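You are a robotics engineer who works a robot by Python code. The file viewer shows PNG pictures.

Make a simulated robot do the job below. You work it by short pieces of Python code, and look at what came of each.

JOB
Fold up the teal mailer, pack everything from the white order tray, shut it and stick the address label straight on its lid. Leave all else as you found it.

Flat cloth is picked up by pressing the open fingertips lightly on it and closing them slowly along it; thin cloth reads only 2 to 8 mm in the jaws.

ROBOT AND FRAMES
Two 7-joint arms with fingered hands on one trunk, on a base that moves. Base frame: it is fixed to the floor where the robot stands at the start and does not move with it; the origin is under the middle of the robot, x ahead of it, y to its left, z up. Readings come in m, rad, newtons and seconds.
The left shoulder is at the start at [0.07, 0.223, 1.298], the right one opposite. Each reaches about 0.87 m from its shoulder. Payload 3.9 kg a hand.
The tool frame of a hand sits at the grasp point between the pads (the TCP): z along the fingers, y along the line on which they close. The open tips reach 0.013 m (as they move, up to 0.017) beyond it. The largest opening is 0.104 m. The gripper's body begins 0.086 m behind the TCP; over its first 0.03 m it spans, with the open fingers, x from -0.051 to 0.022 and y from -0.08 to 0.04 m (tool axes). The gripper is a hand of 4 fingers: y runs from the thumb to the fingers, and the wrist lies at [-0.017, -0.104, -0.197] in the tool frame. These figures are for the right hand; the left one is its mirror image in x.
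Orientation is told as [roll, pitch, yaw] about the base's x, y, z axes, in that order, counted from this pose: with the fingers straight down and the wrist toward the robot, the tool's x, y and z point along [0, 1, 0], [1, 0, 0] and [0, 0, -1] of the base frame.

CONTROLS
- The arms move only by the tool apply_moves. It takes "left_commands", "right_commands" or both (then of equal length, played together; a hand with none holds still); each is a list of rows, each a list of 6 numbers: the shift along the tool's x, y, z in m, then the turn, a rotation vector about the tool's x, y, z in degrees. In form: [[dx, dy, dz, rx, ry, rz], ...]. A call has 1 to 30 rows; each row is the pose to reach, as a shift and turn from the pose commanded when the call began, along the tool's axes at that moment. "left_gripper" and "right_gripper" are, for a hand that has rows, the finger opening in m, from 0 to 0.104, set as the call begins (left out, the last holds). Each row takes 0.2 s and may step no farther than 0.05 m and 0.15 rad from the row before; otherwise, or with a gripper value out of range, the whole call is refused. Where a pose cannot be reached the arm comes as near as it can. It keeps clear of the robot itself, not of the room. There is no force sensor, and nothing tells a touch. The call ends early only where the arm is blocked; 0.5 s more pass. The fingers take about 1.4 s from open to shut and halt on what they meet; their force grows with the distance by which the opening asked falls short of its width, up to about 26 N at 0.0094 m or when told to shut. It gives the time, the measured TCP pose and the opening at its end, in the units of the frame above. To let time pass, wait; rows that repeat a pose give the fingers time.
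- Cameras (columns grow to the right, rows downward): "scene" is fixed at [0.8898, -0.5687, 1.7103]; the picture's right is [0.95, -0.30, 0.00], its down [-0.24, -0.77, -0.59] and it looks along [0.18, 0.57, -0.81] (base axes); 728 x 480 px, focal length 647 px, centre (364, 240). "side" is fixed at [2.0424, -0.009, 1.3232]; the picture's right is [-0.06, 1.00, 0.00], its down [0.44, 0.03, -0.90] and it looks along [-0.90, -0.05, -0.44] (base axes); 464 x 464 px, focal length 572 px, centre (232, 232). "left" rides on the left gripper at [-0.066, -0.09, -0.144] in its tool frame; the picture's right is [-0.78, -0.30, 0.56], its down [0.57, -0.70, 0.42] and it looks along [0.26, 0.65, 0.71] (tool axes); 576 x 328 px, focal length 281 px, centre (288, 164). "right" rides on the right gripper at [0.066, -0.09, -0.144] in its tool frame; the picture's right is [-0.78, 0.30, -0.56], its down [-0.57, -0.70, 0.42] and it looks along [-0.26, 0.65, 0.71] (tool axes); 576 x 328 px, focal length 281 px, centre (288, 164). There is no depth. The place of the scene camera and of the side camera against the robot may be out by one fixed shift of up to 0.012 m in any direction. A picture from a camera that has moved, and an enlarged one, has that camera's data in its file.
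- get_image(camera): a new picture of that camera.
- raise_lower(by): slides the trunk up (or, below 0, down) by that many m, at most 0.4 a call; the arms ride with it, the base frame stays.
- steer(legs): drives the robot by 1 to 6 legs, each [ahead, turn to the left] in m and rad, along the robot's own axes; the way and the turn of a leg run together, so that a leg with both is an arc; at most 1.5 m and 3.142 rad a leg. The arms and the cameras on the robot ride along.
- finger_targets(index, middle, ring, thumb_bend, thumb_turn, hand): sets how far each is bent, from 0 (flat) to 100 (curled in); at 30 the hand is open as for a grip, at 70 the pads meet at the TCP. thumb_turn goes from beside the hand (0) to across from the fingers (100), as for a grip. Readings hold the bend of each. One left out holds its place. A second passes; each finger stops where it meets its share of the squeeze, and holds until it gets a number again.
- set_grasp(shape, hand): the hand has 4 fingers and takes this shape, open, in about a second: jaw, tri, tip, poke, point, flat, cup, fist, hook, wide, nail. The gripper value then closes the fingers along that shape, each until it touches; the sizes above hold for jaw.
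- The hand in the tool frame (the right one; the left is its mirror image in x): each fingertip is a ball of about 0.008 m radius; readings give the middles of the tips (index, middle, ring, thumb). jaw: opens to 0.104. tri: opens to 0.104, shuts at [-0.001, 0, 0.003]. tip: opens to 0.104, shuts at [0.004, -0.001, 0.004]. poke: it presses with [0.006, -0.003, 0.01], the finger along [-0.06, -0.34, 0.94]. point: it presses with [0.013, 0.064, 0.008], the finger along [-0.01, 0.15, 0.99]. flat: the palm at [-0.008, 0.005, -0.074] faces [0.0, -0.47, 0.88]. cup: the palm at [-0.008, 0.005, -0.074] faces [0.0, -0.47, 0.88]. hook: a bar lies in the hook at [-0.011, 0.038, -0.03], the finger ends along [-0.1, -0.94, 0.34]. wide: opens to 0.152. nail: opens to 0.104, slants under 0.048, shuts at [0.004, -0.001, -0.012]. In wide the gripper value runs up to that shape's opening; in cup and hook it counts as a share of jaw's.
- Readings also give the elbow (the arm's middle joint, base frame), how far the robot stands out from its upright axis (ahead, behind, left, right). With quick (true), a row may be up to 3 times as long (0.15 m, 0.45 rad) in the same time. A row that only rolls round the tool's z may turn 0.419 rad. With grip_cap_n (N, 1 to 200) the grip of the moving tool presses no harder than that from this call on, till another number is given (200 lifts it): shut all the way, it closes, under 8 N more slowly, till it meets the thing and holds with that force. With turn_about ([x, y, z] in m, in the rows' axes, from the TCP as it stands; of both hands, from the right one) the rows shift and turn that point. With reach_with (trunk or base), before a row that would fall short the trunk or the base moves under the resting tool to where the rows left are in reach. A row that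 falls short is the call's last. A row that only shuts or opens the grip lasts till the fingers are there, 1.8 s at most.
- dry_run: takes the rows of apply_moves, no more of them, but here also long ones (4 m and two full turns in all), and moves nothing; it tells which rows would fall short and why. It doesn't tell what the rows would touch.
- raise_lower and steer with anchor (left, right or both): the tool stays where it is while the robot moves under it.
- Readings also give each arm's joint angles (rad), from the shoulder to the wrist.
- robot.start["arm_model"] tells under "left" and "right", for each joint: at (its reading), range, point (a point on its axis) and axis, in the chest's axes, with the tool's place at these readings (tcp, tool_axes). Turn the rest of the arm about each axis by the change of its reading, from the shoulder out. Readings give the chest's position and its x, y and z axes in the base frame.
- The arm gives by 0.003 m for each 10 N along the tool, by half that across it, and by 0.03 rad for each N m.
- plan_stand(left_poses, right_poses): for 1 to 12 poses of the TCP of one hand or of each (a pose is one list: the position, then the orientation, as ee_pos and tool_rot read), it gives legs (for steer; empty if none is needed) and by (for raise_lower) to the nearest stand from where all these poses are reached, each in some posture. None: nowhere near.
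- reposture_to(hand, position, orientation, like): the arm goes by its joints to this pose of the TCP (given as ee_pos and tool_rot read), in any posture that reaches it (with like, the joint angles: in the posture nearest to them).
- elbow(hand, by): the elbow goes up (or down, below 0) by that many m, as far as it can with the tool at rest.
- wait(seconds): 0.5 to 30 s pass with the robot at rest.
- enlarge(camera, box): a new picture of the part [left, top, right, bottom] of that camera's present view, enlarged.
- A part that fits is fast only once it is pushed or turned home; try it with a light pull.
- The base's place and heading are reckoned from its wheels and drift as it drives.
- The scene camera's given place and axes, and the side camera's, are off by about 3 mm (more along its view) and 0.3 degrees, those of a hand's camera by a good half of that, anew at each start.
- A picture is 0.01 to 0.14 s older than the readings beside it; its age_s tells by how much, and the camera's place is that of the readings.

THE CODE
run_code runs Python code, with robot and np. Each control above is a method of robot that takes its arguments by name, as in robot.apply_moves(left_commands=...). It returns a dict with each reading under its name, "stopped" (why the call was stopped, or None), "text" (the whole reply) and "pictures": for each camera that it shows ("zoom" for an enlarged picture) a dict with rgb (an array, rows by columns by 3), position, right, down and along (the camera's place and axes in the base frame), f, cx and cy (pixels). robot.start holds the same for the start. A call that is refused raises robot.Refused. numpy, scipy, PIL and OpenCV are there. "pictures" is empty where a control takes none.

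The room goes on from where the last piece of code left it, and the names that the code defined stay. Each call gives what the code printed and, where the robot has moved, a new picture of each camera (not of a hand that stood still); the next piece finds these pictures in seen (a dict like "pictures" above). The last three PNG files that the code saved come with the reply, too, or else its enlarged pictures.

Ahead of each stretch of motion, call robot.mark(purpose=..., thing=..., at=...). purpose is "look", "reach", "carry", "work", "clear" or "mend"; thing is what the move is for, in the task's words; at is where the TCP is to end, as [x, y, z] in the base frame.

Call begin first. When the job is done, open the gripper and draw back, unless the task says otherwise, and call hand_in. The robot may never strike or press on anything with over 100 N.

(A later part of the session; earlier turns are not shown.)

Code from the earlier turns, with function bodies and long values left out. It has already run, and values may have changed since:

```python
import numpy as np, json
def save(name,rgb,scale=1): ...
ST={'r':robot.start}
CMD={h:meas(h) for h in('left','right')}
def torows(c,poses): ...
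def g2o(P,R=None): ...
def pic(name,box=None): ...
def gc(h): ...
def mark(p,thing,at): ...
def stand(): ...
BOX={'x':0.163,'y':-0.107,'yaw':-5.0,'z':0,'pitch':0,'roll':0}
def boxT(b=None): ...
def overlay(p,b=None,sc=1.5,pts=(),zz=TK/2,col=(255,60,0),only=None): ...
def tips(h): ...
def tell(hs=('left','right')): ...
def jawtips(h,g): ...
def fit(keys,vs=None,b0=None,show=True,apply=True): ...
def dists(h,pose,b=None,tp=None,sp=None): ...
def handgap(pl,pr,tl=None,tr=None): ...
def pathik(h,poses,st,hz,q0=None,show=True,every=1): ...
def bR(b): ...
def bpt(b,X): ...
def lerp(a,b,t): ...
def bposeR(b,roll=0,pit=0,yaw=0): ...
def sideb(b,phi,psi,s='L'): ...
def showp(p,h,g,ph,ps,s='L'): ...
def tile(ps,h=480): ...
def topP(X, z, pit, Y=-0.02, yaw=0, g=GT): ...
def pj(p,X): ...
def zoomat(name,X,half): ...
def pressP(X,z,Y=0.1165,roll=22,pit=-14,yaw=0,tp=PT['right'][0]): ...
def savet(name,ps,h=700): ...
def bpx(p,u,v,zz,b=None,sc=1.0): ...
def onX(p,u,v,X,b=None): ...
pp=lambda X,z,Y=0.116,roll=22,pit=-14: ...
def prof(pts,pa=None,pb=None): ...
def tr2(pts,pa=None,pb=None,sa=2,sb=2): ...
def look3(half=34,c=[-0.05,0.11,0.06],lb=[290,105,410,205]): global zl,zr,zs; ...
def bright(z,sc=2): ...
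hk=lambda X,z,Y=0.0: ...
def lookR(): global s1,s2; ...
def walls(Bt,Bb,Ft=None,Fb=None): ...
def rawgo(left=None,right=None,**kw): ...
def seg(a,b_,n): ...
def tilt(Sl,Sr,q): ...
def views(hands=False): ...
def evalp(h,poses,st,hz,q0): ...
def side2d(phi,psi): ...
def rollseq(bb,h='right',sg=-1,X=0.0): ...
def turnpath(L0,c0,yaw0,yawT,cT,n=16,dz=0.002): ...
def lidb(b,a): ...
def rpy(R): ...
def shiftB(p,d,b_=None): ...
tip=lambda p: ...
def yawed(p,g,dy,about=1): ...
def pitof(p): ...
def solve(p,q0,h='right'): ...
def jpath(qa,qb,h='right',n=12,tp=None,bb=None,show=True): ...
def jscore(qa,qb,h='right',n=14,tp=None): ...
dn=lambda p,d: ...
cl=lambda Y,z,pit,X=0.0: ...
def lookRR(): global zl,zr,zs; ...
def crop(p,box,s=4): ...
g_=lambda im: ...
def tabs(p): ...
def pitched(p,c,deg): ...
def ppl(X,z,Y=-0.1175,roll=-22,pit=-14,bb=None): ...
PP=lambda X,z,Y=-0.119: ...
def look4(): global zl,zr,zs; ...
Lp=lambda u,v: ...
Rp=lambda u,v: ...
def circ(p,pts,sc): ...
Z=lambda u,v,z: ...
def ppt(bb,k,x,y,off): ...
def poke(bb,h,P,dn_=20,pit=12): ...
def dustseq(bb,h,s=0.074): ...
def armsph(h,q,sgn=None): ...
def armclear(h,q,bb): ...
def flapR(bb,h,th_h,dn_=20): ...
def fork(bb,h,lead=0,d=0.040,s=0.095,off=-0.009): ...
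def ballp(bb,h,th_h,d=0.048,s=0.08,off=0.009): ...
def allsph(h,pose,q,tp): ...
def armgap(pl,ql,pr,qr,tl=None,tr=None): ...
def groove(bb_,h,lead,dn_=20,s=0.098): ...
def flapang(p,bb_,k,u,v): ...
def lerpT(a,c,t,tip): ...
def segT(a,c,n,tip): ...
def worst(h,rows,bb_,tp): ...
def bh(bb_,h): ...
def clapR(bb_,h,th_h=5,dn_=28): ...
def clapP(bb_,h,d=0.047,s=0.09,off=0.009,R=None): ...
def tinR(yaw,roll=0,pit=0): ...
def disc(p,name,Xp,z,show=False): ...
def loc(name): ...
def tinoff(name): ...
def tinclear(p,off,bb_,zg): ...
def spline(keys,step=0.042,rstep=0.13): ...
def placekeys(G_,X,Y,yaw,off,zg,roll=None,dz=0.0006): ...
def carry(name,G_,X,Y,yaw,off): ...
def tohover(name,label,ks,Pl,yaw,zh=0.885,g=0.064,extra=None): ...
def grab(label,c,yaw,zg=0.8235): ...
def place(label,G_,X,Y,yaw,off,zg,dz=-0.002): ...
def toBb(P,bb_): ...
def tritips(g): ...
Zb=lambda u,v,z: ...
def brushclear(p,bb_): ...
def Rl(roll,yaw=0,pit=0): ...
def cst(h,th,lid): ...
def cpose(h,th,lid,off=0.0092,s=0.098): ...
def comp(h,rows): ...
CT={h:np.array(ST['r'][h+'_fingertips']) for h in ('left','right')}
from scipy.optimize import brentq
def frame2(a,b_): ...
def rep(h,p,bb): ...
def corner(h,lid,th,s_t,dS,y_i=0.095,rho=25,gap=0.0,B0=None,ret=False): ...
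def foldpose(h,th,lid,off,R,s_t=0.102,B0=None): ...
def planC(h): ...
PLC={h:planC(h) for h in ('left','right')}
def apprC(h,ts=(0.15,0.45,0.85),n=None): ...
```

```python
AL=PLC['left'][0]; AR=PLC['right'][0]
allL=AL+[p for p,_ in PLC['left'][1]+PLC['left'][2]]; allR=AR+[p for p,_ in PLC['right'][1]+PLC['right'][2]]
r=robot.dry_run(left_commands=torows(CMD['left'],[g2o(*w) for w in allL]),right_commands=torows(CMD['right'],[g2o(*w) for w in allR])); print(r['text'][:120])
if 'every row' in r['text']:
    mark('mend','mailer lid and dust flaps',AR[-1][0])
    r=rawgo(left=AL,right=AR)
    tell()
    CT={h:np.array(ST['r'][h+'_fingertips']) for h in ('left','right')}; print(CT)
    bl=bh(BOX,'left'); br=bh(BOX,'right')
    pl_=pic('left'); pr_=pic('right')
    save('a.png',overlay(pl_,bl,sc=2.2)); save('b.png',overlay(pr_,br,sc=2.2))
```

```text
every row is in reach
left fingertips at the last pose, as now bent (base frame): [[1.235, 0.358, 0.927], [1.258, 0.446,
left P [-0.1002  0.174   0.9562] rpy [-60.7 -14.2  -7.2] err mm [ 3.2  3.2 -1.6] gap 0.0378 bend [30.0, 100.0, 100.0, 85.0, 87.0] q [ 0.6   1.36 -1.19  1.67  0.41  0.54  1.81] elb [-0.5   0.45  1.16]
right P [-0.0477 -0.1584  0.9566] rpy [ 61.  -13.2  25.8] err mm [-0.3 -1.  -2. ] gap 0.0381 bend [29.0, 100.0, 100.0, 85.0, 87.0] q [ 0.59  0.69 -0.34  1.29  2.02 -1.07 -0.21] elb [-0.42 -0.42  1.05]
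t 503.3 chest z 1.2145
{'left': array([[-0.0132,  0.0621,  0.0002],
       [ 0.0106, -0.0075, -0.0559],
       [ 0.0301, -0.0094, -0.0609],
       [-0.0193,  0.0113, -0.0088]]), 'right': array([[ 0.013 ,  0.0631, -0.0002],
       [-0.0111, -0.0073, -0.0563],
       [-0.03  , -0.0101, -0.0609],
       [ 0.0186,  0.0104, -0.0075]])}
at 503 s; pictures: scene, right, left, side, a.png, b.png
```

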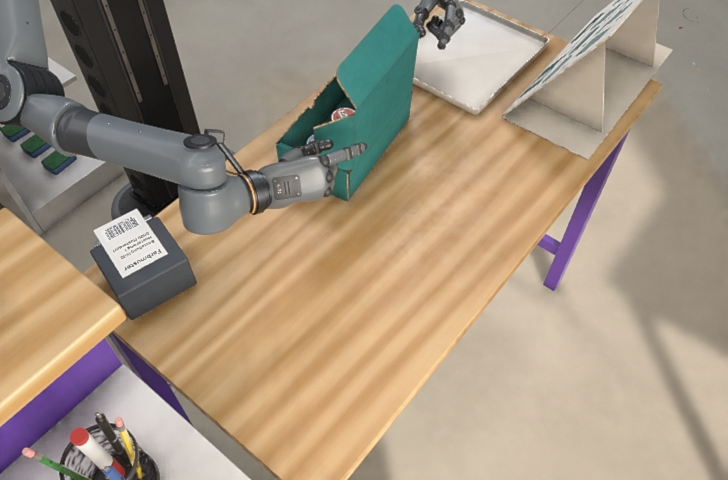

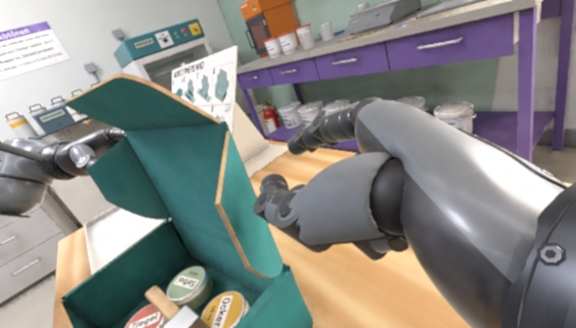

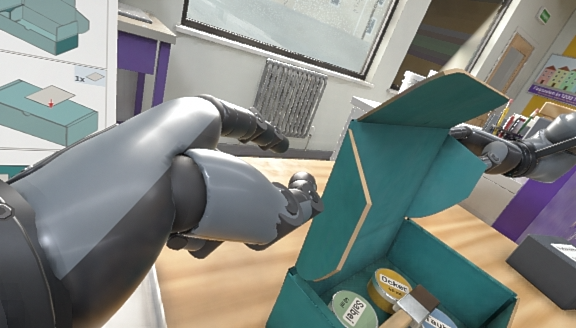

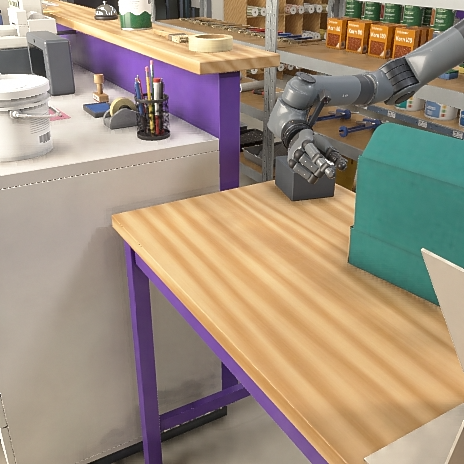

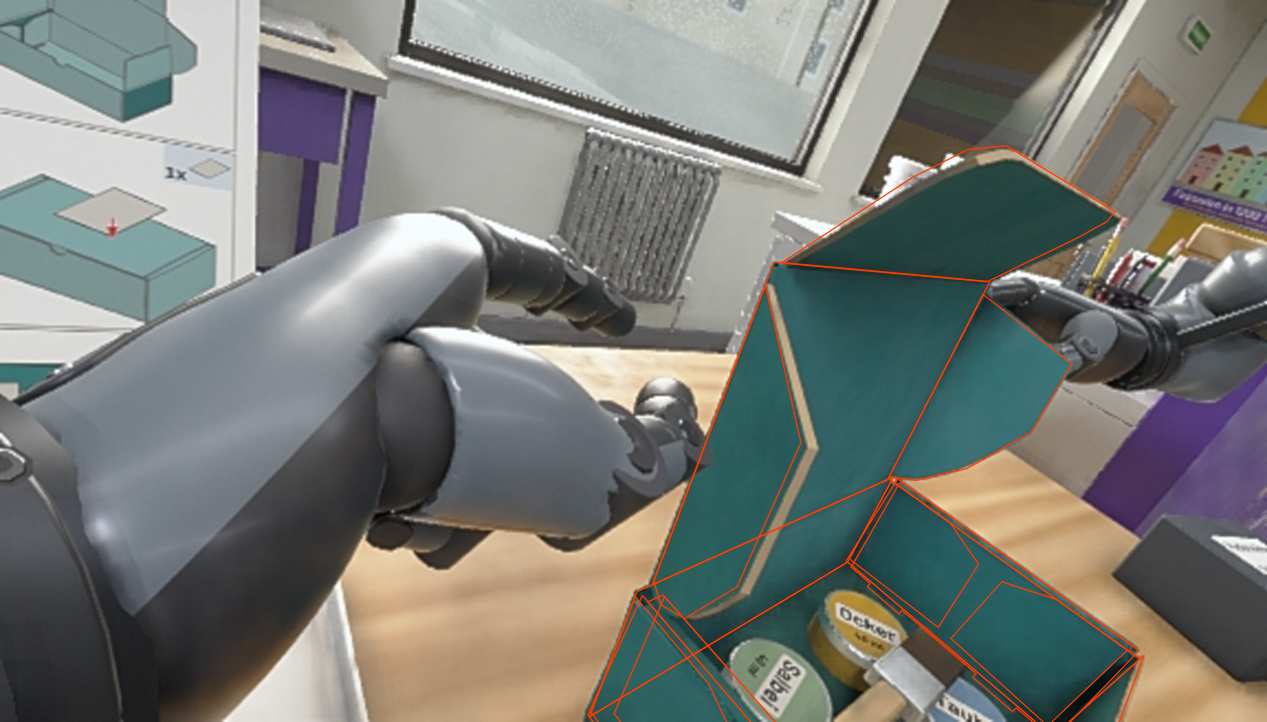

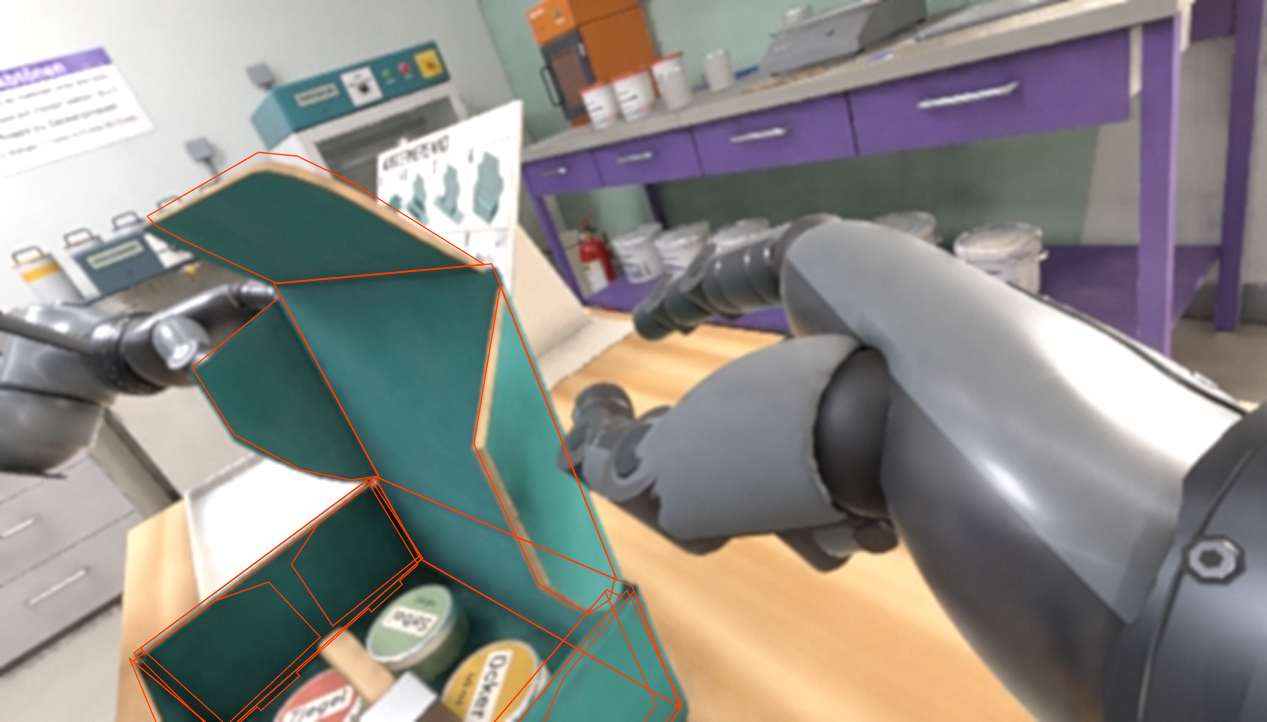

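```python
PLC={h:planC(h) for h in ('left','right')}
ERR={'left':np.array([0.0015,0.0015,-0.001]),'right':np.array([-0.001,-0.0005,-0.0015])}
def part(h): return comp(h,[p for p,_ in PLC[h][1]+PLC[h][2][:5]])
L1,R1=part('left'),part('right')
mark('work','mailer lid and dust flaps',R1[-1][0])
r=rawgo(left=L1,right=R1)
tell()
for h in ('left','right'): print(h,[toBb(t,bh(BOX,h)).round(4) for t in tips(h)[[0,3]]],ST['r'][h+'_fingertips'][0],ST['r'][h+'_fingertips'][3])
BOX.update(dL=102,dR=102,lid=30)
b_=fit(['x','y','yaw','lid','tuck'],apply=False,show=False)
bl=bh(b_,'left'); br=bh(b_,'right')
pl_=pic('left'); pr_=pic('right')
save('a.png',overlay(pl_,bl,sc=2.2)); save('b.png',overlay(pr_,br,sc=2.2))
vs=views(); savet('c.png',[overlay(vs[0],b_,1.5),overlay(vs[1],b_,1.5)],700)
```

```text
left P [-0.1545  0.116   0.9285] rpy [-45.3 -28.7 -11. ] err mm [ 3.4  1.1 -1. ] gap 0.0422 bend [29.0, 100.0, 100.0, 81.0, 87.0] q [ 0.1   1.2  -0.72  1.98  0.35  0.19  1.25] elb [-0.57  0.45  1.09]
right P [-0.1158 -0.1243  0.9313] rpy [ 45.6 -26.5  29.9] err mm [ 0.1 -1.   0.4] gap 0.0398 bend [29.0, 100.0, 100.0, 81.0, 87.0] q [ 0.29  0.76 -0.35  1.76  1.87 -0.77 -0.36] elb [-0.5  -0.44  1.02]
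t 505.8 chest z 1.215
left [array([0.0464, 0.0947, 0.1675]), array([-0.0042,  0.1174,  0.1507])] [-0.0129, 0.0651, -0.0011] [-0.0189, 0.0085, -0.0119]
right [array([ 0.044 , -0.0953,  0.1672]), array([-0.0046, -0.1199,  0.156 ])] [0.0131, 0.0638, 0.0] [0.0189, 0.0104, -0.0143]
fit {'x': -0.1341, 'y': -0.0029, 'yaw': 10.1342, 'lid': 25.2222, 'tuck': 35.3587} cost 3010 -> 825
at 506 s; pictures: scene, right, left, side, a.png, b.png, c.png
```

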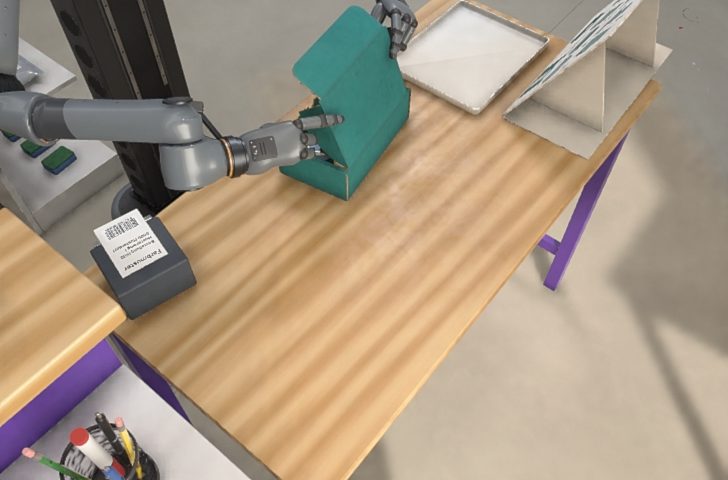

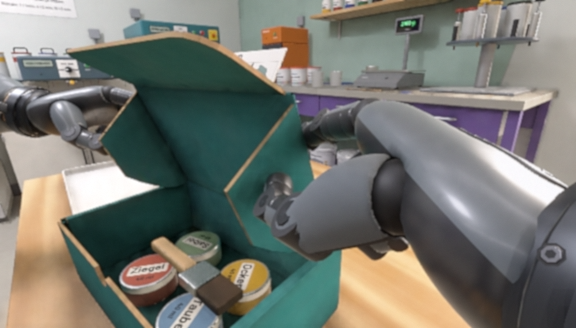

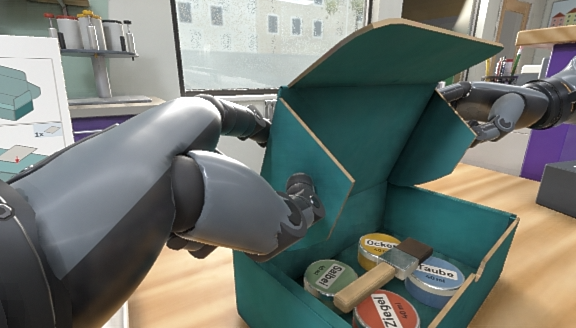

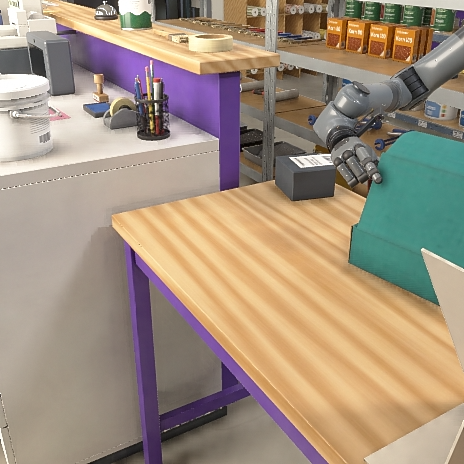

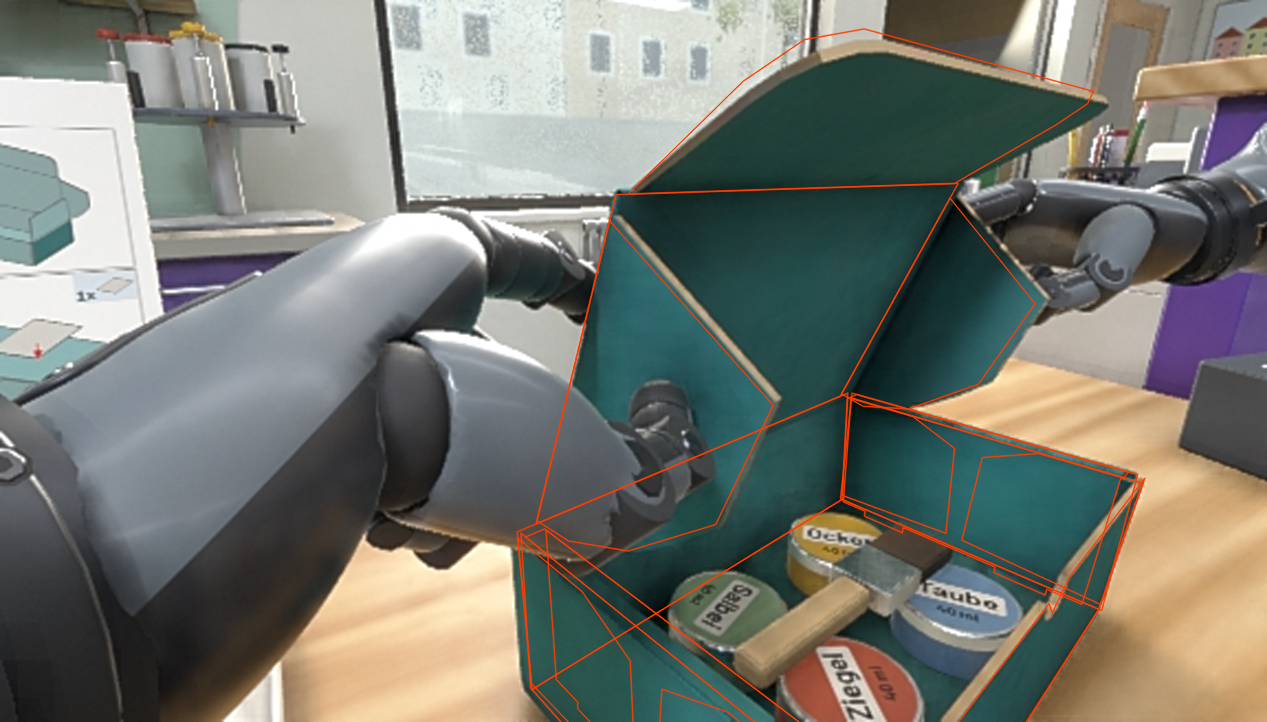

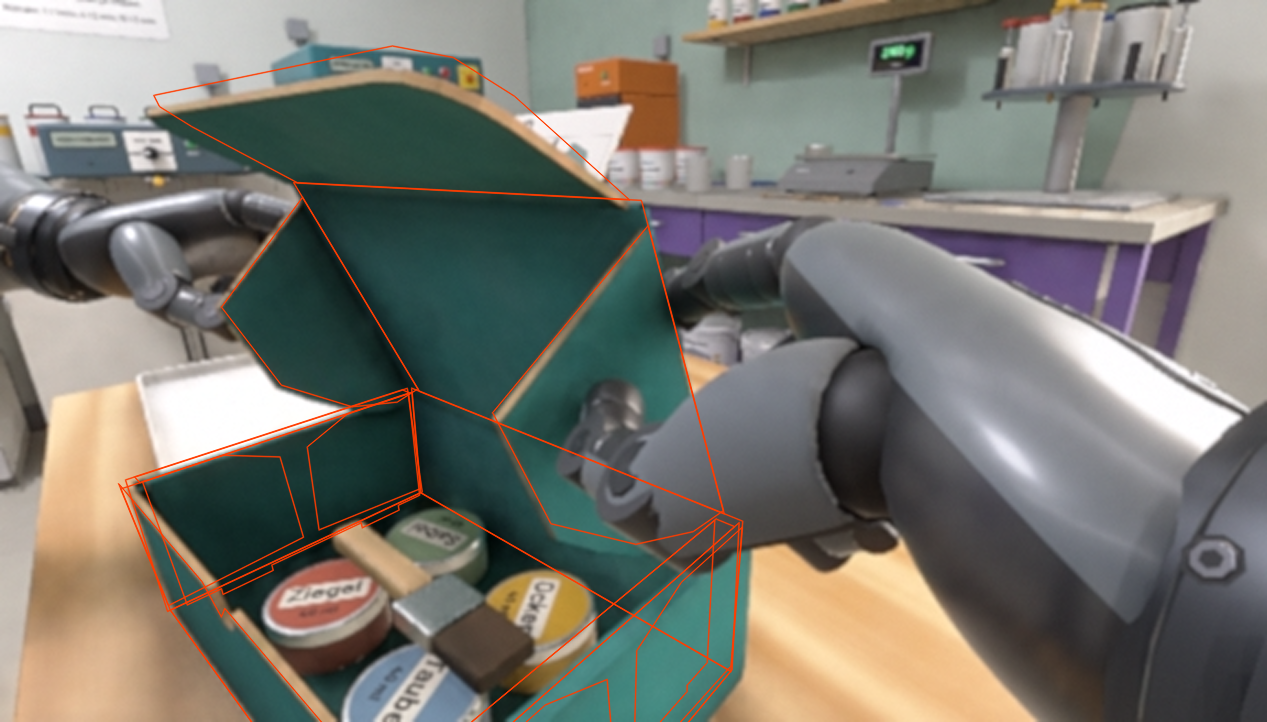

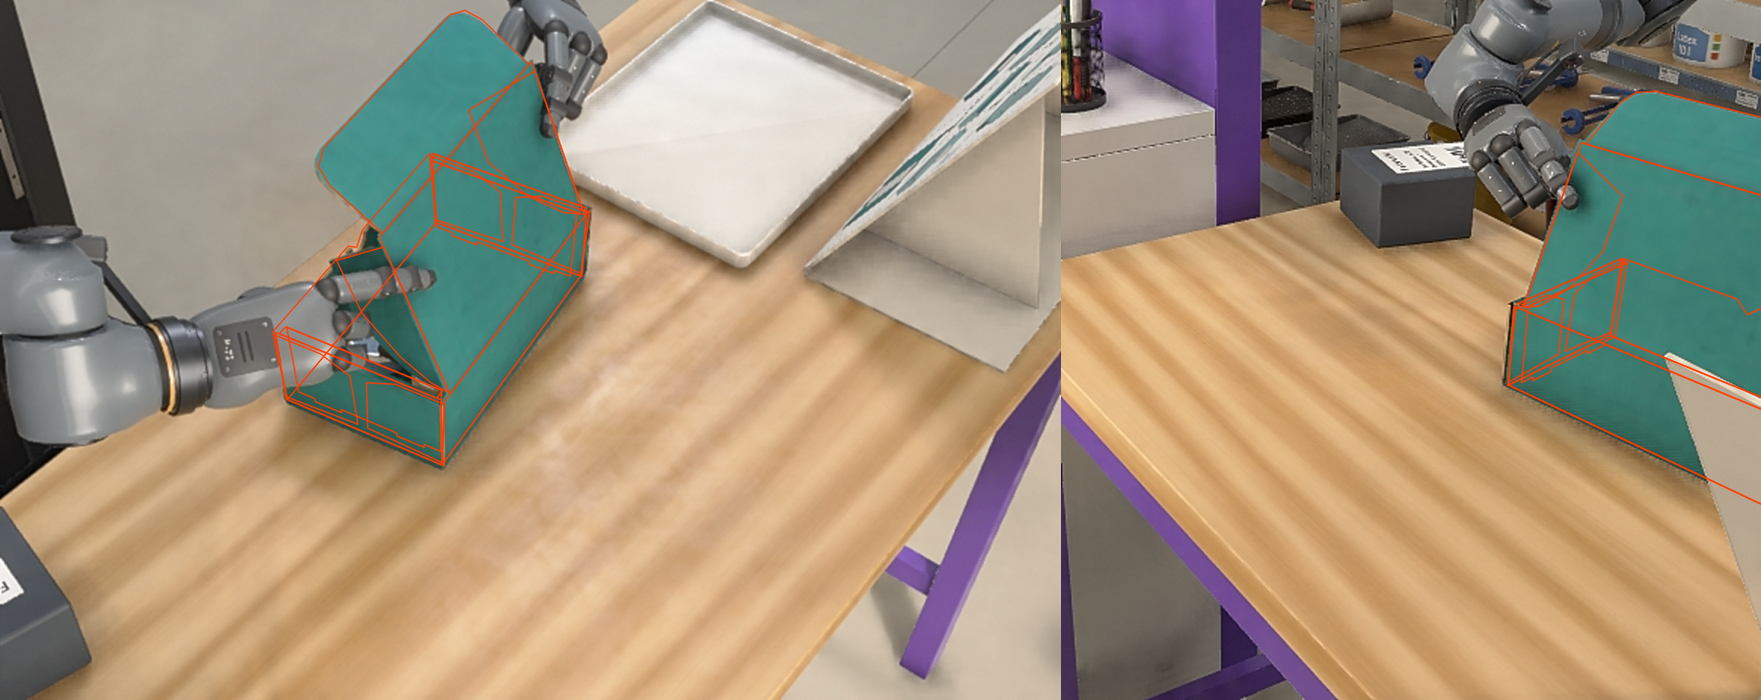

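```python
ERR={'left':np.array([0.003,0.001,0.0]),'right':np.array([0.001,-0.001,0.0])}
def part2(h): return comp(h,[p for p,_ in PLC[h][2][5:]])
L2,R2=part2('left'),part2('right')
mark('work','mailer lid and dust flaps',R2[-1][0])
r=rawgo(left=L2,right=R2)
tell()
for h in ('left','right'): print(h,[toBb(t,bh(BOX,h)).round(4) for t in tips(h)[[0,3]]],ST['r'][h+'_fingertips'][0],ST['r'][h+'_fingertips'][3])
BOX.update(dL=96,dR=96,lid=60)
b_=fit(['x','y','yaw','lid','tuck'],apply=False,show=False)
bl=bh(b_,'left'); br=bh(b_,'right')
pl_=pic('left'); pr_=pic('right')
save('a.png',overlay(pl_,bl,sc=2.2)); save('b.png',overlay(pr_,br,sc=2.2))
vs=views(); savet('c.png',[overlay(vs[0],b_,1.5),overlay(vs[1],b_,1.5)],700)
```

```text
left P [-0.1745  0.1222  0.8825] rpy [-19.5 -41.7 -24.6] err mm [2.5 1.2 0.2] gap 0.0431 bend [28.0, 100.0, 100.0, 81.0, 88.0] q [-0.16  0.95 -0.55  1.96  0.08  0.15  0.84] elb [-0.63  0.41  1.03]
right P [-0.1317 -0.1347  0.8814] rpy [ 20.1 -40.   42.4] err mm [ 1.  -1.3 -0.6] gap 0.0422 bend [27.0, 100.0, 100.0, 82.0, 88.0] q [ 0.1   0.69 -0.3   1.85  1.77 -0.65 -0.84] elb [-0.55 -0.44  0.99]
t 507.1 chest z 1.2149
left [array([0.0124, 0.0958, 0.1286]), array([-0.0306,  0.1218,  0.1003])] [-0.0124, 0.0648, -0.0013] [-0.0189, 0.0085, -0.0119]
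right [array([ 0.0131, -0.0955,  0.1261]), array([-0.0308, -0.1215,  0.1003])] [0.0122, 0.0649, -0.001] [0.0185, 0.0093, -0.0126]
fit {'x': -0.1339, 'y': -0.0038, 'yaw': 10.0738, 'lid': 57.0419, 'tuck': 37.3001} cost 2731 -> 519
at 507 s; pictures: scene, right, left, side, a.png, b.png, c.png
```

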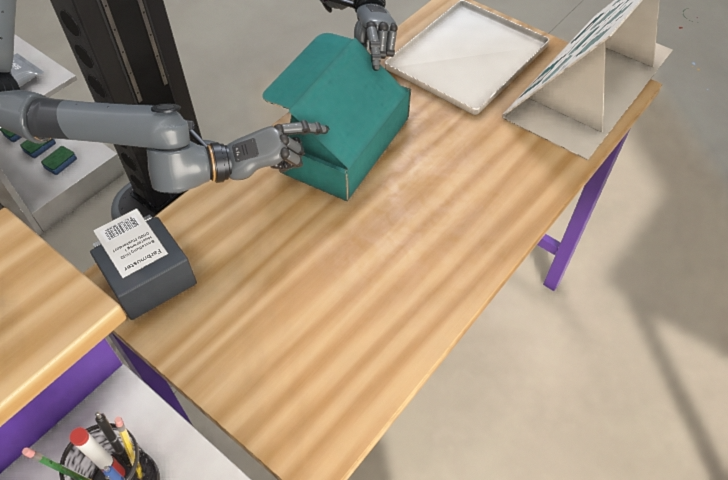

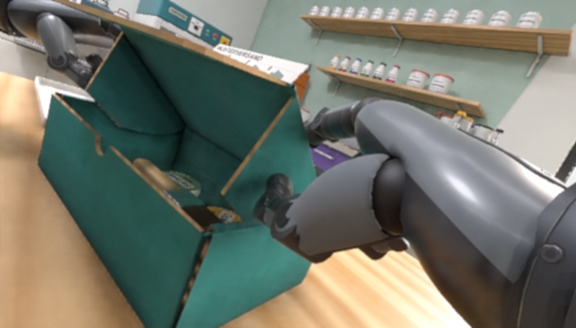

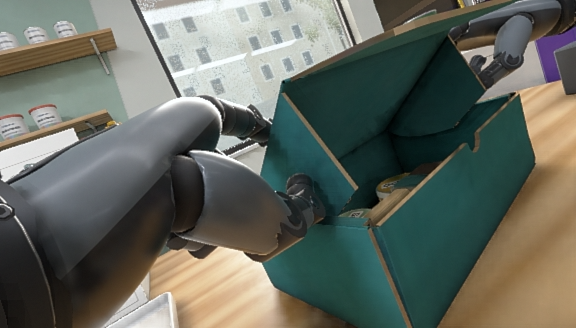

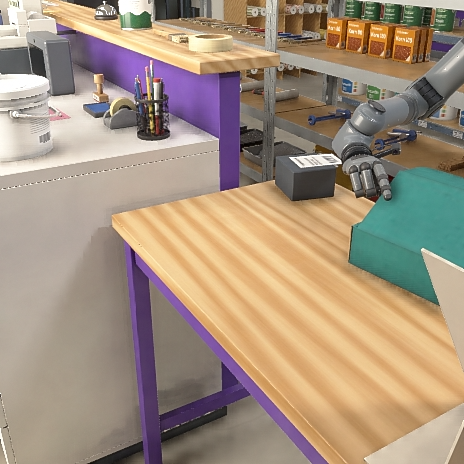

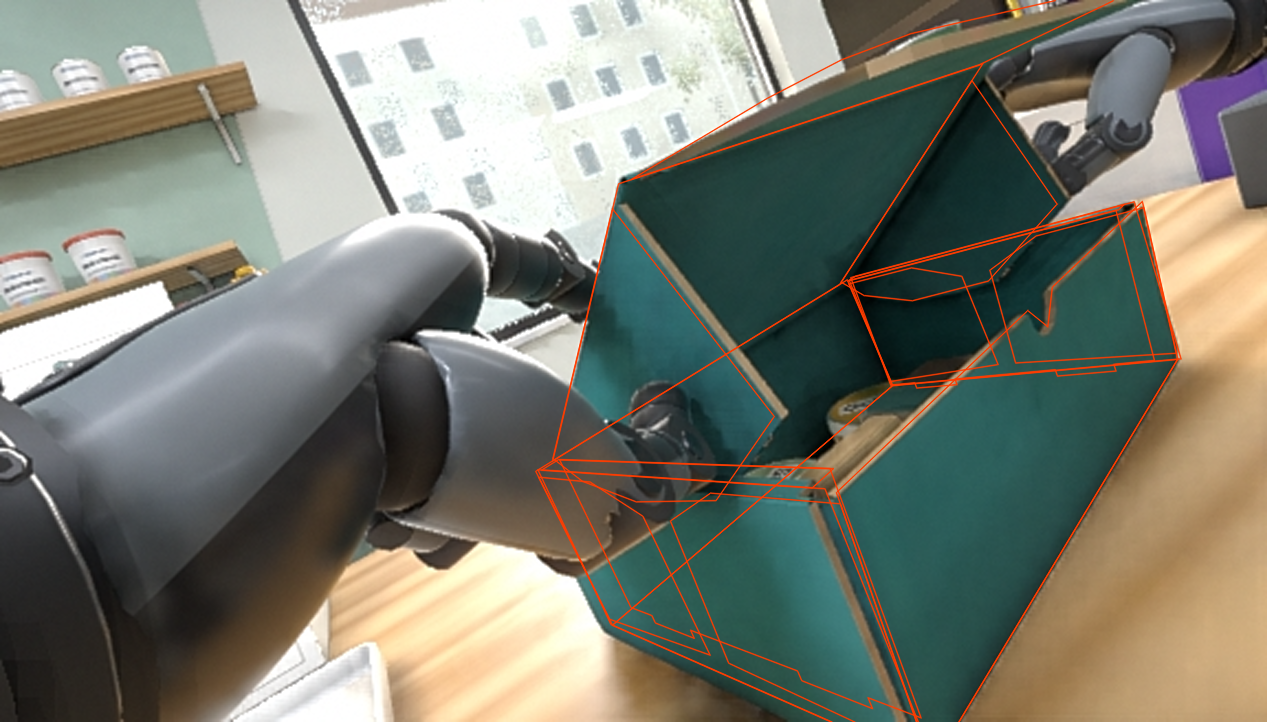

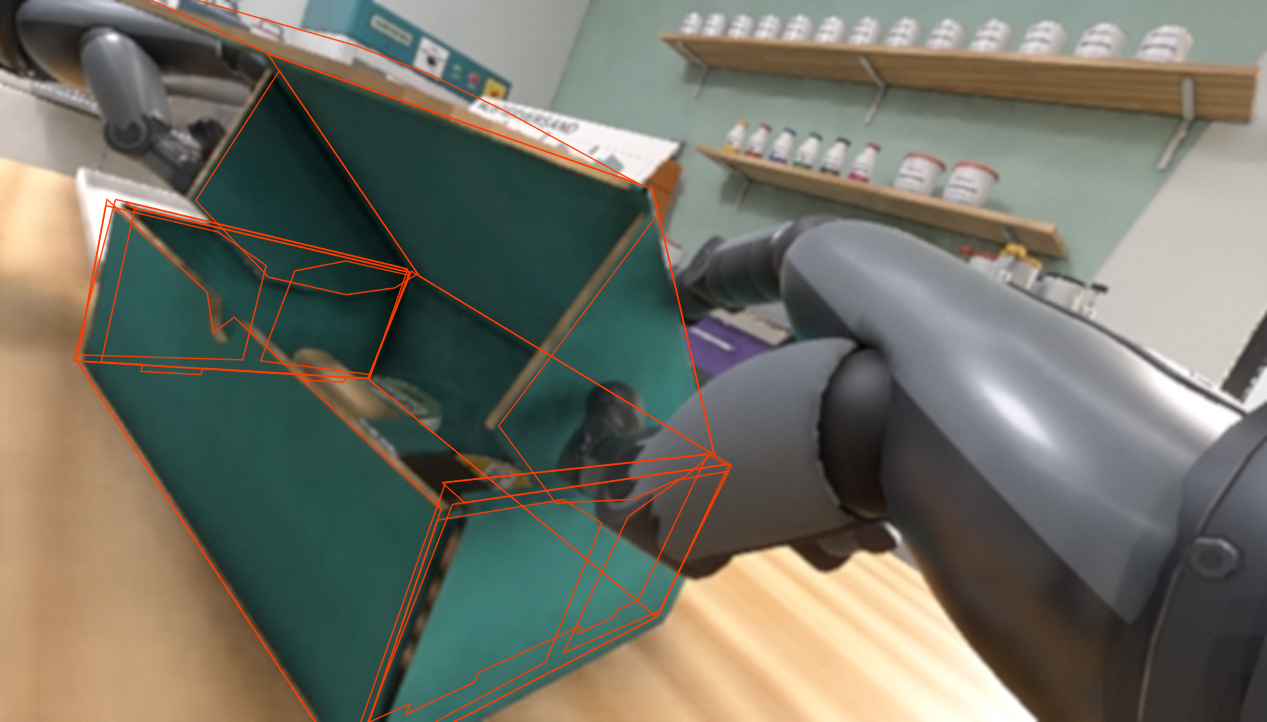

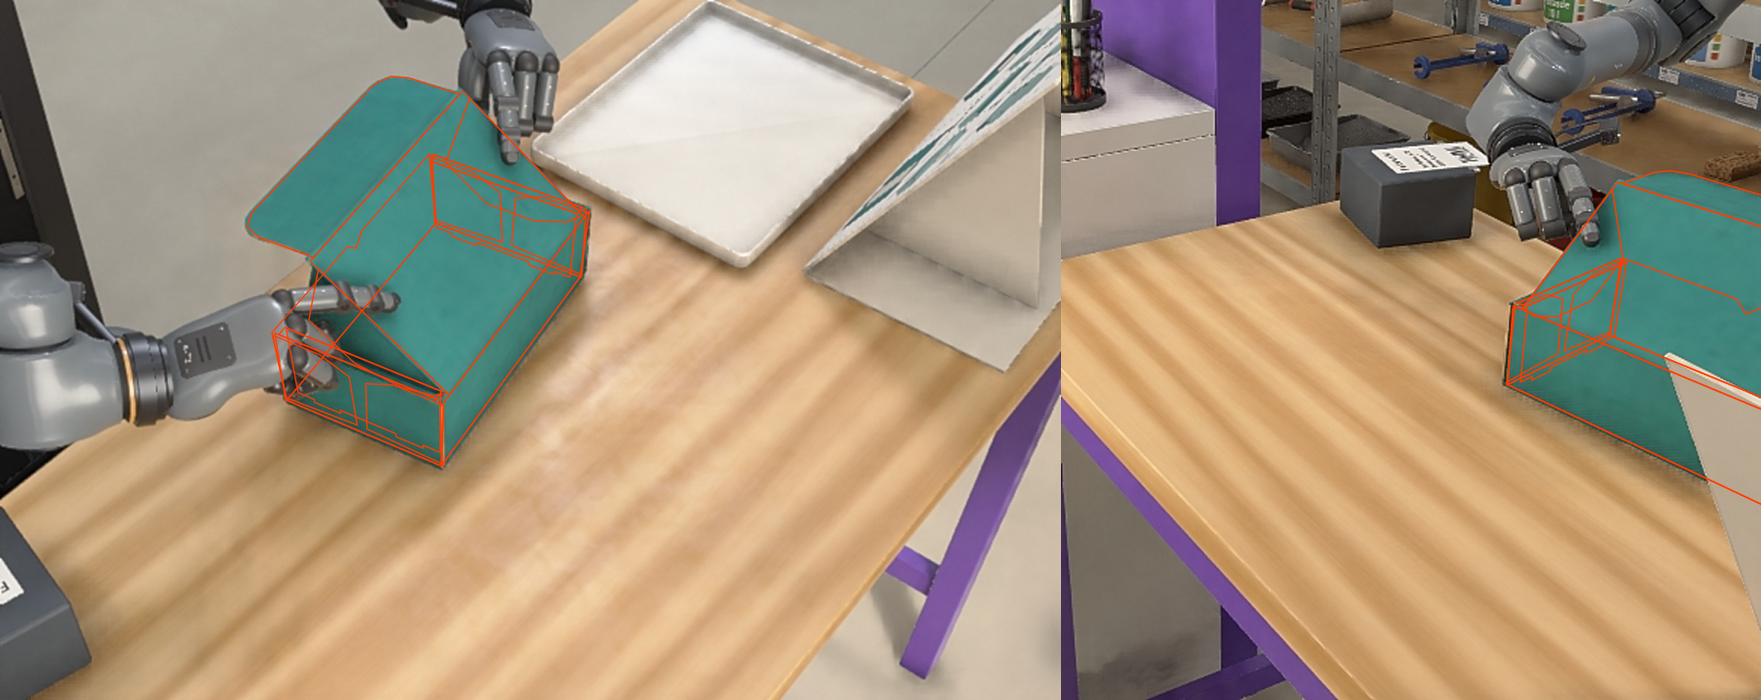

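```python
BOX.update(x=-0.133,y=-0.0037,yaw=10.0,lid=57.5,tuck=39,dL=92,dR=92)
bl=bh(BOX,'left'); br=bh(BOX,'right'); hz=ST['r']['chest position'][2]
GT=0.095; JT=jawtips('right',GT); YT=0.005
def tuckP(lid,tk,l,pit,off=0.0094,B0=None,tt=None):
    bb=dict(bh(B0 or BOX,'right'),lid=lid,tuck=tk); R=bposeR(bb,0,pit,0); tt=JT[3] if tt is None else tt
    return (ppt(bb,'tuck',0.2886+l,YT,off)-R@tt,R),bb
def rep2(h,p,bb,tp,skip=()):
    n,ds=dists(h,p,bb,tp); n=np.array(n); out=[]
    for kk,d in ds.items():
        d=d.copy()
        for a,c in skip:
            if kk==a: d[n==c]=9
        out.append((round(float(d.min()),4),kk,str(n[d.argmin()])))
    return sorted(out)[:3]
seqT=[(57.5,39,0.052,8,0.04),(57.5,39,0.052,8,0.0094),(56,52,0.051,6,0.0094),(55,66,0.0495,3,0.0094),(55,80,0.048,0,0.0094),(55,94,0.0465,-3,0.0094),(57,105,0.045,-5,0.0094),(62,108,0.0445,-6,0.0094),(66,107,0.044,-7,0.0094),(70,105,0.044,-8,0.0094)]
rowsT=[]
for x in seqT:
    p,bb=tuckP(*x); rowsT.append(p); tip=toBb(ppt(bb,'tuck',0.357,0,0),bb)
    print(x[:2],'ball',toBb(p[0]+p[1]@JT[3],bb).round(3),'tip',tip.round(4),rep2('right',p,bb,JT,[('tuck','thT')]))
print('F top',toBb(ppt(br,'F',-0.148,0.05,0),br).round(4))
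# right: from the corner hold to above the ridge
c0=gc('right'); CT={h:np.array(ST['r'][h+'_fingertips']) for h in ('left','right')}
hov=tuckP(57.5,39,0.052,8,0.045)[0]
keys=[c0,(c0[0]+bR(br)@np.array([0.004,-0.024,0.016]),c0[1]),(c0[0]+bR(br)@np.array([0.006,-0.034,0.06]),lerp(c0,hov,0.25)[1]),(bpt(br,[-0.02,-0.11,0.195]),lerp(c0,hov,0.65)[1]),hov]
rowsR=spline(keys); print(len(rowsR),worst('right',rowsR,br,CT['right']),worst('right',[hov],br,jawtips('right',0.104)))
print([handgap(gc('left'),p,CT['left'],JT)[0] for p in rowsT[:2]+[hov]])
o=pathik('right',rowsR+rowsT,stand(),hz,every=4)
```

```text
(57.5, 39) ball [-0.092  0.005  0.196] tip [-0.1064  0.      0.1549] [(0.0379, 'lid', 'midT'), (0.04, 'tuck', 'th3'), (0.0885, 'dR', 'ringT')]
(57.5, 39) ball [-0.091  0.005  0.165] tip [-0.1064  0.      0.1549] [(0.0094, 'tuck', 'th3'), (0.0141, 'lid', 'midT'), (0.0783, 'dR', 'ringT')]
(56, 52) ball [-0.088  0.005  0.158] tip [-0.1021 -0.      0.1443] [(0.0092, 'tuck', 'th3'), (0.0111, 'lid', 'midT'), (0.0741, 'F', 'thT')]
(55, 66) ball [-0.083  0.005  0.149] tip [-0.0949 -0.      0.1318] [(0.0088, 'tuck', 'th3'), (0.0107, 'lid', 'midT'), (0.0648, 'F', 'thT')]
(55, 80) ball [-0.076  0.005  0.139] tip [-0.0854 -0.      0.1182] [(0.008, 'tuck', 'th3'), (0.0113, 'lid', 'midT'), (0.0543, 'F', 'thT')]
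(55, 94) ball [-0.068  0.005  0.131] tip [-0.0728 -0.      0.1072] [(0.0069, 'tuck', 'th3'), (0.0144, 'lid', 'midT'), (0.0465, 'F', 'thT')]
(57, 105) ball [-0.062  0.005  0.121] tip [-0.0621 -0.      0.0961] [(0.0056, 'tuck', 'th3'), (0.0156, 'lid', 'midT'), (0.0386, 'F', 'thT')]
(62, 108) ball [-0.064  0.005  0.108] tip [-0.0598  0.      0.083 ] [(0.0046, 'tuck', 'th3'), (0.0101, 'lid', 'midT'), (0.0261, 'F', 'thT')]
(66, 107) ball [-0.066  0.005  0.099] tip [-0.0611 -0.      0.0737] [(0.0043, 'tuck', 'th3'), (0.0057, 'lid', 'midT'), (0.017, 'F', 'thT')]
(70, 105) ball [-0.069  0.005  0.09 ] tip [-0.0629 -0.      0.0644] [(0.0006, 'lid', 'midT'), (0.0042, 'tuck', 'th3'), (0.0076, 'F', 'thT')]
F top [-0.0763  0.05    0.0771]
11 [(0.014, 'lid'), (0.027, 'dR'), (0.028, 'dR'), (0.031, 'dR'), (0.034, 'lid'), (0.04, 'lid'), (0.047, 'lid'), (0.047, 'lid'), (0.045, 'lid'), (0.042, 'lid'), (0.038, 'tuck')] [(0.037, 'tuck')]
[0.077, 0.065, 0.08]
r 0 [-0.124 -0.158  0.901] e 0.0000 q [ 0.1   0.71 -0.25  1.86  1.77 -0.7  -0.79] mg 0.65(4) elb [-0.55 -0.44  1.  ] wr [-0.21 -0.35  0.97]
r 4 [-0.124 -0.155  0.97 ] e 0.0000 q [ 0.2   0.77 -0.34  2.16  0.9  -0.92  0.25] mg 0.35(4) elb [-0.53 -0.45  1.01] wr [-0.23 -0.29  1.11]
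r 8 [-0.149 -0.077  0.996] e 0.0000 q [ 0.58  0.62 -0.66  2.17  0.54 -1.52  0.82] mg 0.34(4) elb [-0.43 -0.39  1.03] wr [-0.24 -0.14  1.19]
r 12 [-0.172 -0.005  0.96 ] e 0.0000 q [ 0.82  0.48 -0.97  2.    0.53 -1.68  1.14] mg 0.32(6) elb [-0.37 -0.34  1.05] wr [-0.24 -0.03  1.17]
r 16 [-0.15  -0.001  0.936] e 0.0000 q [ 0.81  0.55 -1.11  2.    0.32 -1.49  1.23] mg 0.52(4) elb [-0.38 -0.36  1.06] wr [-0.26 -0.04  1.13]
r 20 [-0.151 -0.001  0.9  ] e 0.0000 q [ 0.75  0.57 -1.2   1.97  0.14 -1.37  1.31] mg 0.55(4) elb [-0.39 -0.37  1.04] wr [-0.28 -0.04  1.08]
at 507 s; pictures: none, as the robot has not moved
```

```python
def stopP(Y,z,roll,pit,yaw,off=0.0105,B0=None):
    bb=bh(B0 or BOX,'left'); R=bposeR(bb,roll,pit,yaw)
    X=toBb(ppt(bb,'B',0.0723+z,Y,off),bb); return (bpt(bb,X)-R@CT['left'][0],R)
pT,_=tuckP(57,105,0.045,-5); pT2,_=tuckP(70,105,0.044,-8)
for Y in (0.035,):
  for yaw in (-70,-85,-95):
    for pit in (-15,-35):
      for roll in (0,-12):
        p=stopP(Y,0.045,roll,pit,yaw); o=pathik('left',[p],stand(),hz,show=False)[0]
        print(Y,roll,pit,yaw,rep2('left',p,bl,CT['left'],[('B','idxT')]),'th',toBb(p[0]+p[1]@CT['left'][3],bl).round(3),handgap(p,pT,CT['left'],JT)[0],handgap(p,pT2,CT['left'],JT)[0],'e%.3f'%o[1],np.round(o[0],1),armclear('left',o[0],bl))
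```

```text
0.035 0 -15 -70 [(-0.0106, 'eBL', 'th2'), (-0.0106, 'oL', 'th2'), (-0.01, 'iL', 'th2')] th [0.06  0.086 0.042] 0.046 0.036 e0.000 [ 0.9  1.1 -1.5  1.4 -0.4  0.4  1.5] ('tray', 2, 0.048)
0.035 -12 -15 -70 [(-0.0102, 'iL', 'th2'), (-0.0097, 'eBL', 'th2'), (-0.0097, 'oL', 'th2')] th [0.062 0.088 0.043] 0.052 0.044 e0.000 [ 0.9  0.9 -1.4  1.1 -0.5  0.7  1.7] ('tray', 2, 0.038)
0.035 0 -35 -70 [(-0.011, 'lid', 'idx1'), (-0.0109, 'B', 'idx1'), (-0.0106, 'eBL', 'th2')] th [0.061 0.082 0.022] 0.057 0.045 e0.000 [ 0.5  0.9 -1.1  1.2 -0.2  0.6  1. ] ('tray', 2, -0.027)
0.035 -12 -35 -70 [(-0.0104, 'eBL', 'th2'), (-0.0104, 'oL', 'th2'), (-0.0094, 'iL', 'th2')] th [0.063 0.083 0.023] 0.062 0.051 e0.000 [ 0.7  0.8 -1.2  1.  -0.2  0.9  1.2] ('tray', 1, -0.036)
0.035 0 -15 -85 [(-0.01, 'B', 'th2'), (-0.0082, 'eBL', 'th2'), (-0.0063, 'oL', 'th2')] th [0.074 0.091 0.042] 0.049 0.04 e0.000 [ 0.9  0.9 -1.3  1.1 -0.6  0.8  1.4] ('tray', 2, 0.048)
0.035 -12 -15 -85 [(-0.0079, 'B', 'thT'), (-0.0019, 'eBL', 'th2'), (-0.0004, 'oL', 'th2')] th [0.076 0.092 0.043] 0.055 0.047 e0.000 [ 1.   0.7 -1.4  0.7 -0.5  1.1  1.5] ('tray', 2, 0.041)
0.035 0 -35 -85 [(-0.0086, 'B', 'th2'), (-0.0067, 'lid', 'idx1'), (-0.0064, 'eBL', 'th2')] th [0.074 0.086 0.022] 0.061 0.05 e0.000 [ 0.7  0.7 -1.2  0.8 -0.2  1.   1. ] ('tray', 2, -0.03)
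0.035 -12 -35 -85 [(-0.0065, 'B', 'thT'), (0.0005, 'eBL', 'th2'), (0.0007, 'oL', 'th2')] th [0.077 0.087 0.023] 0.066 0.053 e0.000 [ 1.   0.5 -1.9  0.3  0.4  1.4  1. ] ('tray', 2, -0.03)
0.035 0 -15 -95 [(-0.0008, 'B', 'idx2'), (-0.0001, 'lid', 'idx2'), (0.0061, 'eBL', 'th2')] th [0.084 0.092 0.042] 0.051 0.043 e0.000 [ 1.   0.8 -1.4  0.8 -0.5  1.1  1.3] ('tray', 2, 0.051)
0.035 -12 -15 -95 [(0.002, 'B', 'thT'), (0.0067, 'lid', 'idx2'), (0.0113, 'eBL', 'th2')] th [0.086 0.093 0.043] 0.056 0.049 e0.000 [ 1.2  0.5 -2.3  0.3  0.3  1.4  1.2] ('tray', 2, 0.051)
0.035 0 -35 -95 [(-0.001, 'B', 'idx1'), (-0.0002, 'lid', 'idx1'), (0.0081, 'eBL', 'th2')] th [0.083 0.088 0.022] 0.064 0.052 e0.000 [ 1.   0.5 -1.8  0.3  0.3  1.4  0.9] ('tray', 2, -0.03)
0.035 -12 -35 -95 [(0.0026, 'B', 'idx3'), (0.0084, 'lid', 'idx1'), (0.0121, 'tray', 'wrist')] th [0.086 0.088 0.023] 0.068 0.054 e0.022 [ 1.1  0.4 -2.5  0.3  0.9  1.5  1. ] ('tray', 2, -0.016)
at 507 s; pictures: none, as the robot has not moved
```

```python
for Y in (0.045,):
  for yaw in (-88,-94):
    for pit in (-5,5,15):
      for roll in (0,-8):
        p=stopP(Y,0.04,roll,pit,yaw); o=pathik('left',[p],stand(),hz,show=False)[0]
        print(Y,roll,pit,yaw,rep2('left',p,bl,CT['left'],[('B','idxT')]),'th',toBb(p[0]+p[1]@CT['left'][3],bl).round(3),handgap(p,pT,CT['left'],JT),handgap(p,pT2,CT['left'],JT)[0],'e%.3f'%o[1],np.round(o[0],1))
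```

```text
0.045 0 -5 -88 [(-0.0078, 'B', 'thT'), (-0.0055, 'eBL', 'th2'), (-0.0036, 'oL', 'th2')] th [0.076 0.102 0.047] (0.052, 'idx1', 'idxT') 0.044 e0.000 [ 1.   0.9 -1.4  1.  -0.7  0.9  1.6]
0.045 -8 -5 -88 [(-0.0063, 'B', 'thT'), (-0.0023, 'eBL', 'th2'), (-0.0004, 'oL', 'th2')] th [0.078 0.102 0.047] (0.056, 'idx1', 'idxT') 0.048 e0.000 [ 1.   0.8 -1.4  0.8 -0.7  1.1  1.6]
0.045 0 5 -88 [(-0.008, 'B', 'thT'), (-0.0051, 'eBL', 'th2'), (-0.0026, 'oL', 'th2')] th [0.077 0.1   0.056] (0.045, 'idx1', 'idxT') 0.039 e0.000 [ 1.1  0.9 -1.5  1.  -0.9  0.9  1.8]
0.045 -8 5 -88 [(-0.0068, 'B', 'thT'), (-0.0016, 'eBL', 'th2'), (-0.0003, 'lid', 'th2')] th [0.078 0.1   0.057] (0.05, 'idx1', 'idxT') 0.044 e0.000 [ 1.1  0.8 -1.5  0.9 -0.8  1.1  1.8]
0.045 0 15 -88 [(-0.008, 'B', 'thT'), (-0.005, 'lid', 'th2'), (-0.003, 'dL', 'th2')] th [0.077 0.096 0.066] (0.036, 'idx1', 'idxT') 0.035 e0.000 [ 0.8  0.7 -0.7  1.4  1.3 -1.4 -0.7]
0.045 -8 15 -88 [(-0.0071, 'B', 'thT'), (-0.0028, 'lid', 'th3'), (-0.0003, 'dL', 'th2')] th [0.078 0.096 0.066] (0.043, 'idx1', 'idxT') 0.04 e0.000 [ 0.9  0.6 -0.8  1.2  1.4 -1.4 -0.7]
0.045 0 -5 -94 [(-0.0018, 'B', 'thT'), (-0.0017, 'lid', 'idx1'), (0.0023, 'eBL', 'th2')] th [0.082 0.102 0.047] (0.053, 'idx1', 'idxT') 0.044 e0.000 [ 1.   0.8 -1.4  0.9 -0.7  1.   1.5]
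0.045 -8 -5 -94 [(-0.0003, 'B', 'thT'), (0.0037, 'lid', 'idx1'), (0.0055, 'eBL', 'th2')] th [0.084 0.102 0.047] (0.057, 'idx1', 'idxT') 0.049 e0.000 [ 1.1  0.7 -1.5  0.6 -0.6  1.2  1.5]
0.045 0 5 -94 [(-0.0025, 'B', 'thT'), (-0.0015, 'lid', 'idx1'), (0.0021, 'eBL', 'th2')] th [0.082 0.1   0.056] (0.046, 'idx1', 'idxT') 0.039 e0.000 [ 1.1  0.8 -1.5  0.9 -0.9  1.   1.7]
0.045 -8 5 -94 [(-0.001, 'B', 'thT'), (0.0035, 'lid', 'idx2'), (0.0052, 'eBL', 'th2')] th [0.084 0.1   0.057] (0.05, 'idx1', 'idxT') 0.044 e0.000 [ 1.2  0.7 -1.5  0.7 -0.8  1.2  1.7]
0.045 0 15 -94 [(-0.0032, 'B', 'thT'), (-0.0019, 'lid', 'idx2'), (0.0029, 'dL', 'th2')] th [0.082 0.097 0.066] (0.037, 'idx1', 'idxT') 0.035 e0.000 [ 0.9  0.6 -0.8  1.3  1.3 -1.4 -0.8]
0.045 -8 15 -94 [(-0.0018, 'B', 'thT'), (0.0023, 'lid', 'th3'), (0.006, 'dL', 'th2')] th [0.084 0.097 0.066] (0.043, 'idx1', 'idxT') 0.04 e0.000 [ 0.9  0.5 -0.7  1.1  1.3 -1.5 -0.9]
at 507 s; pictures: none, as the robot has not moved
```

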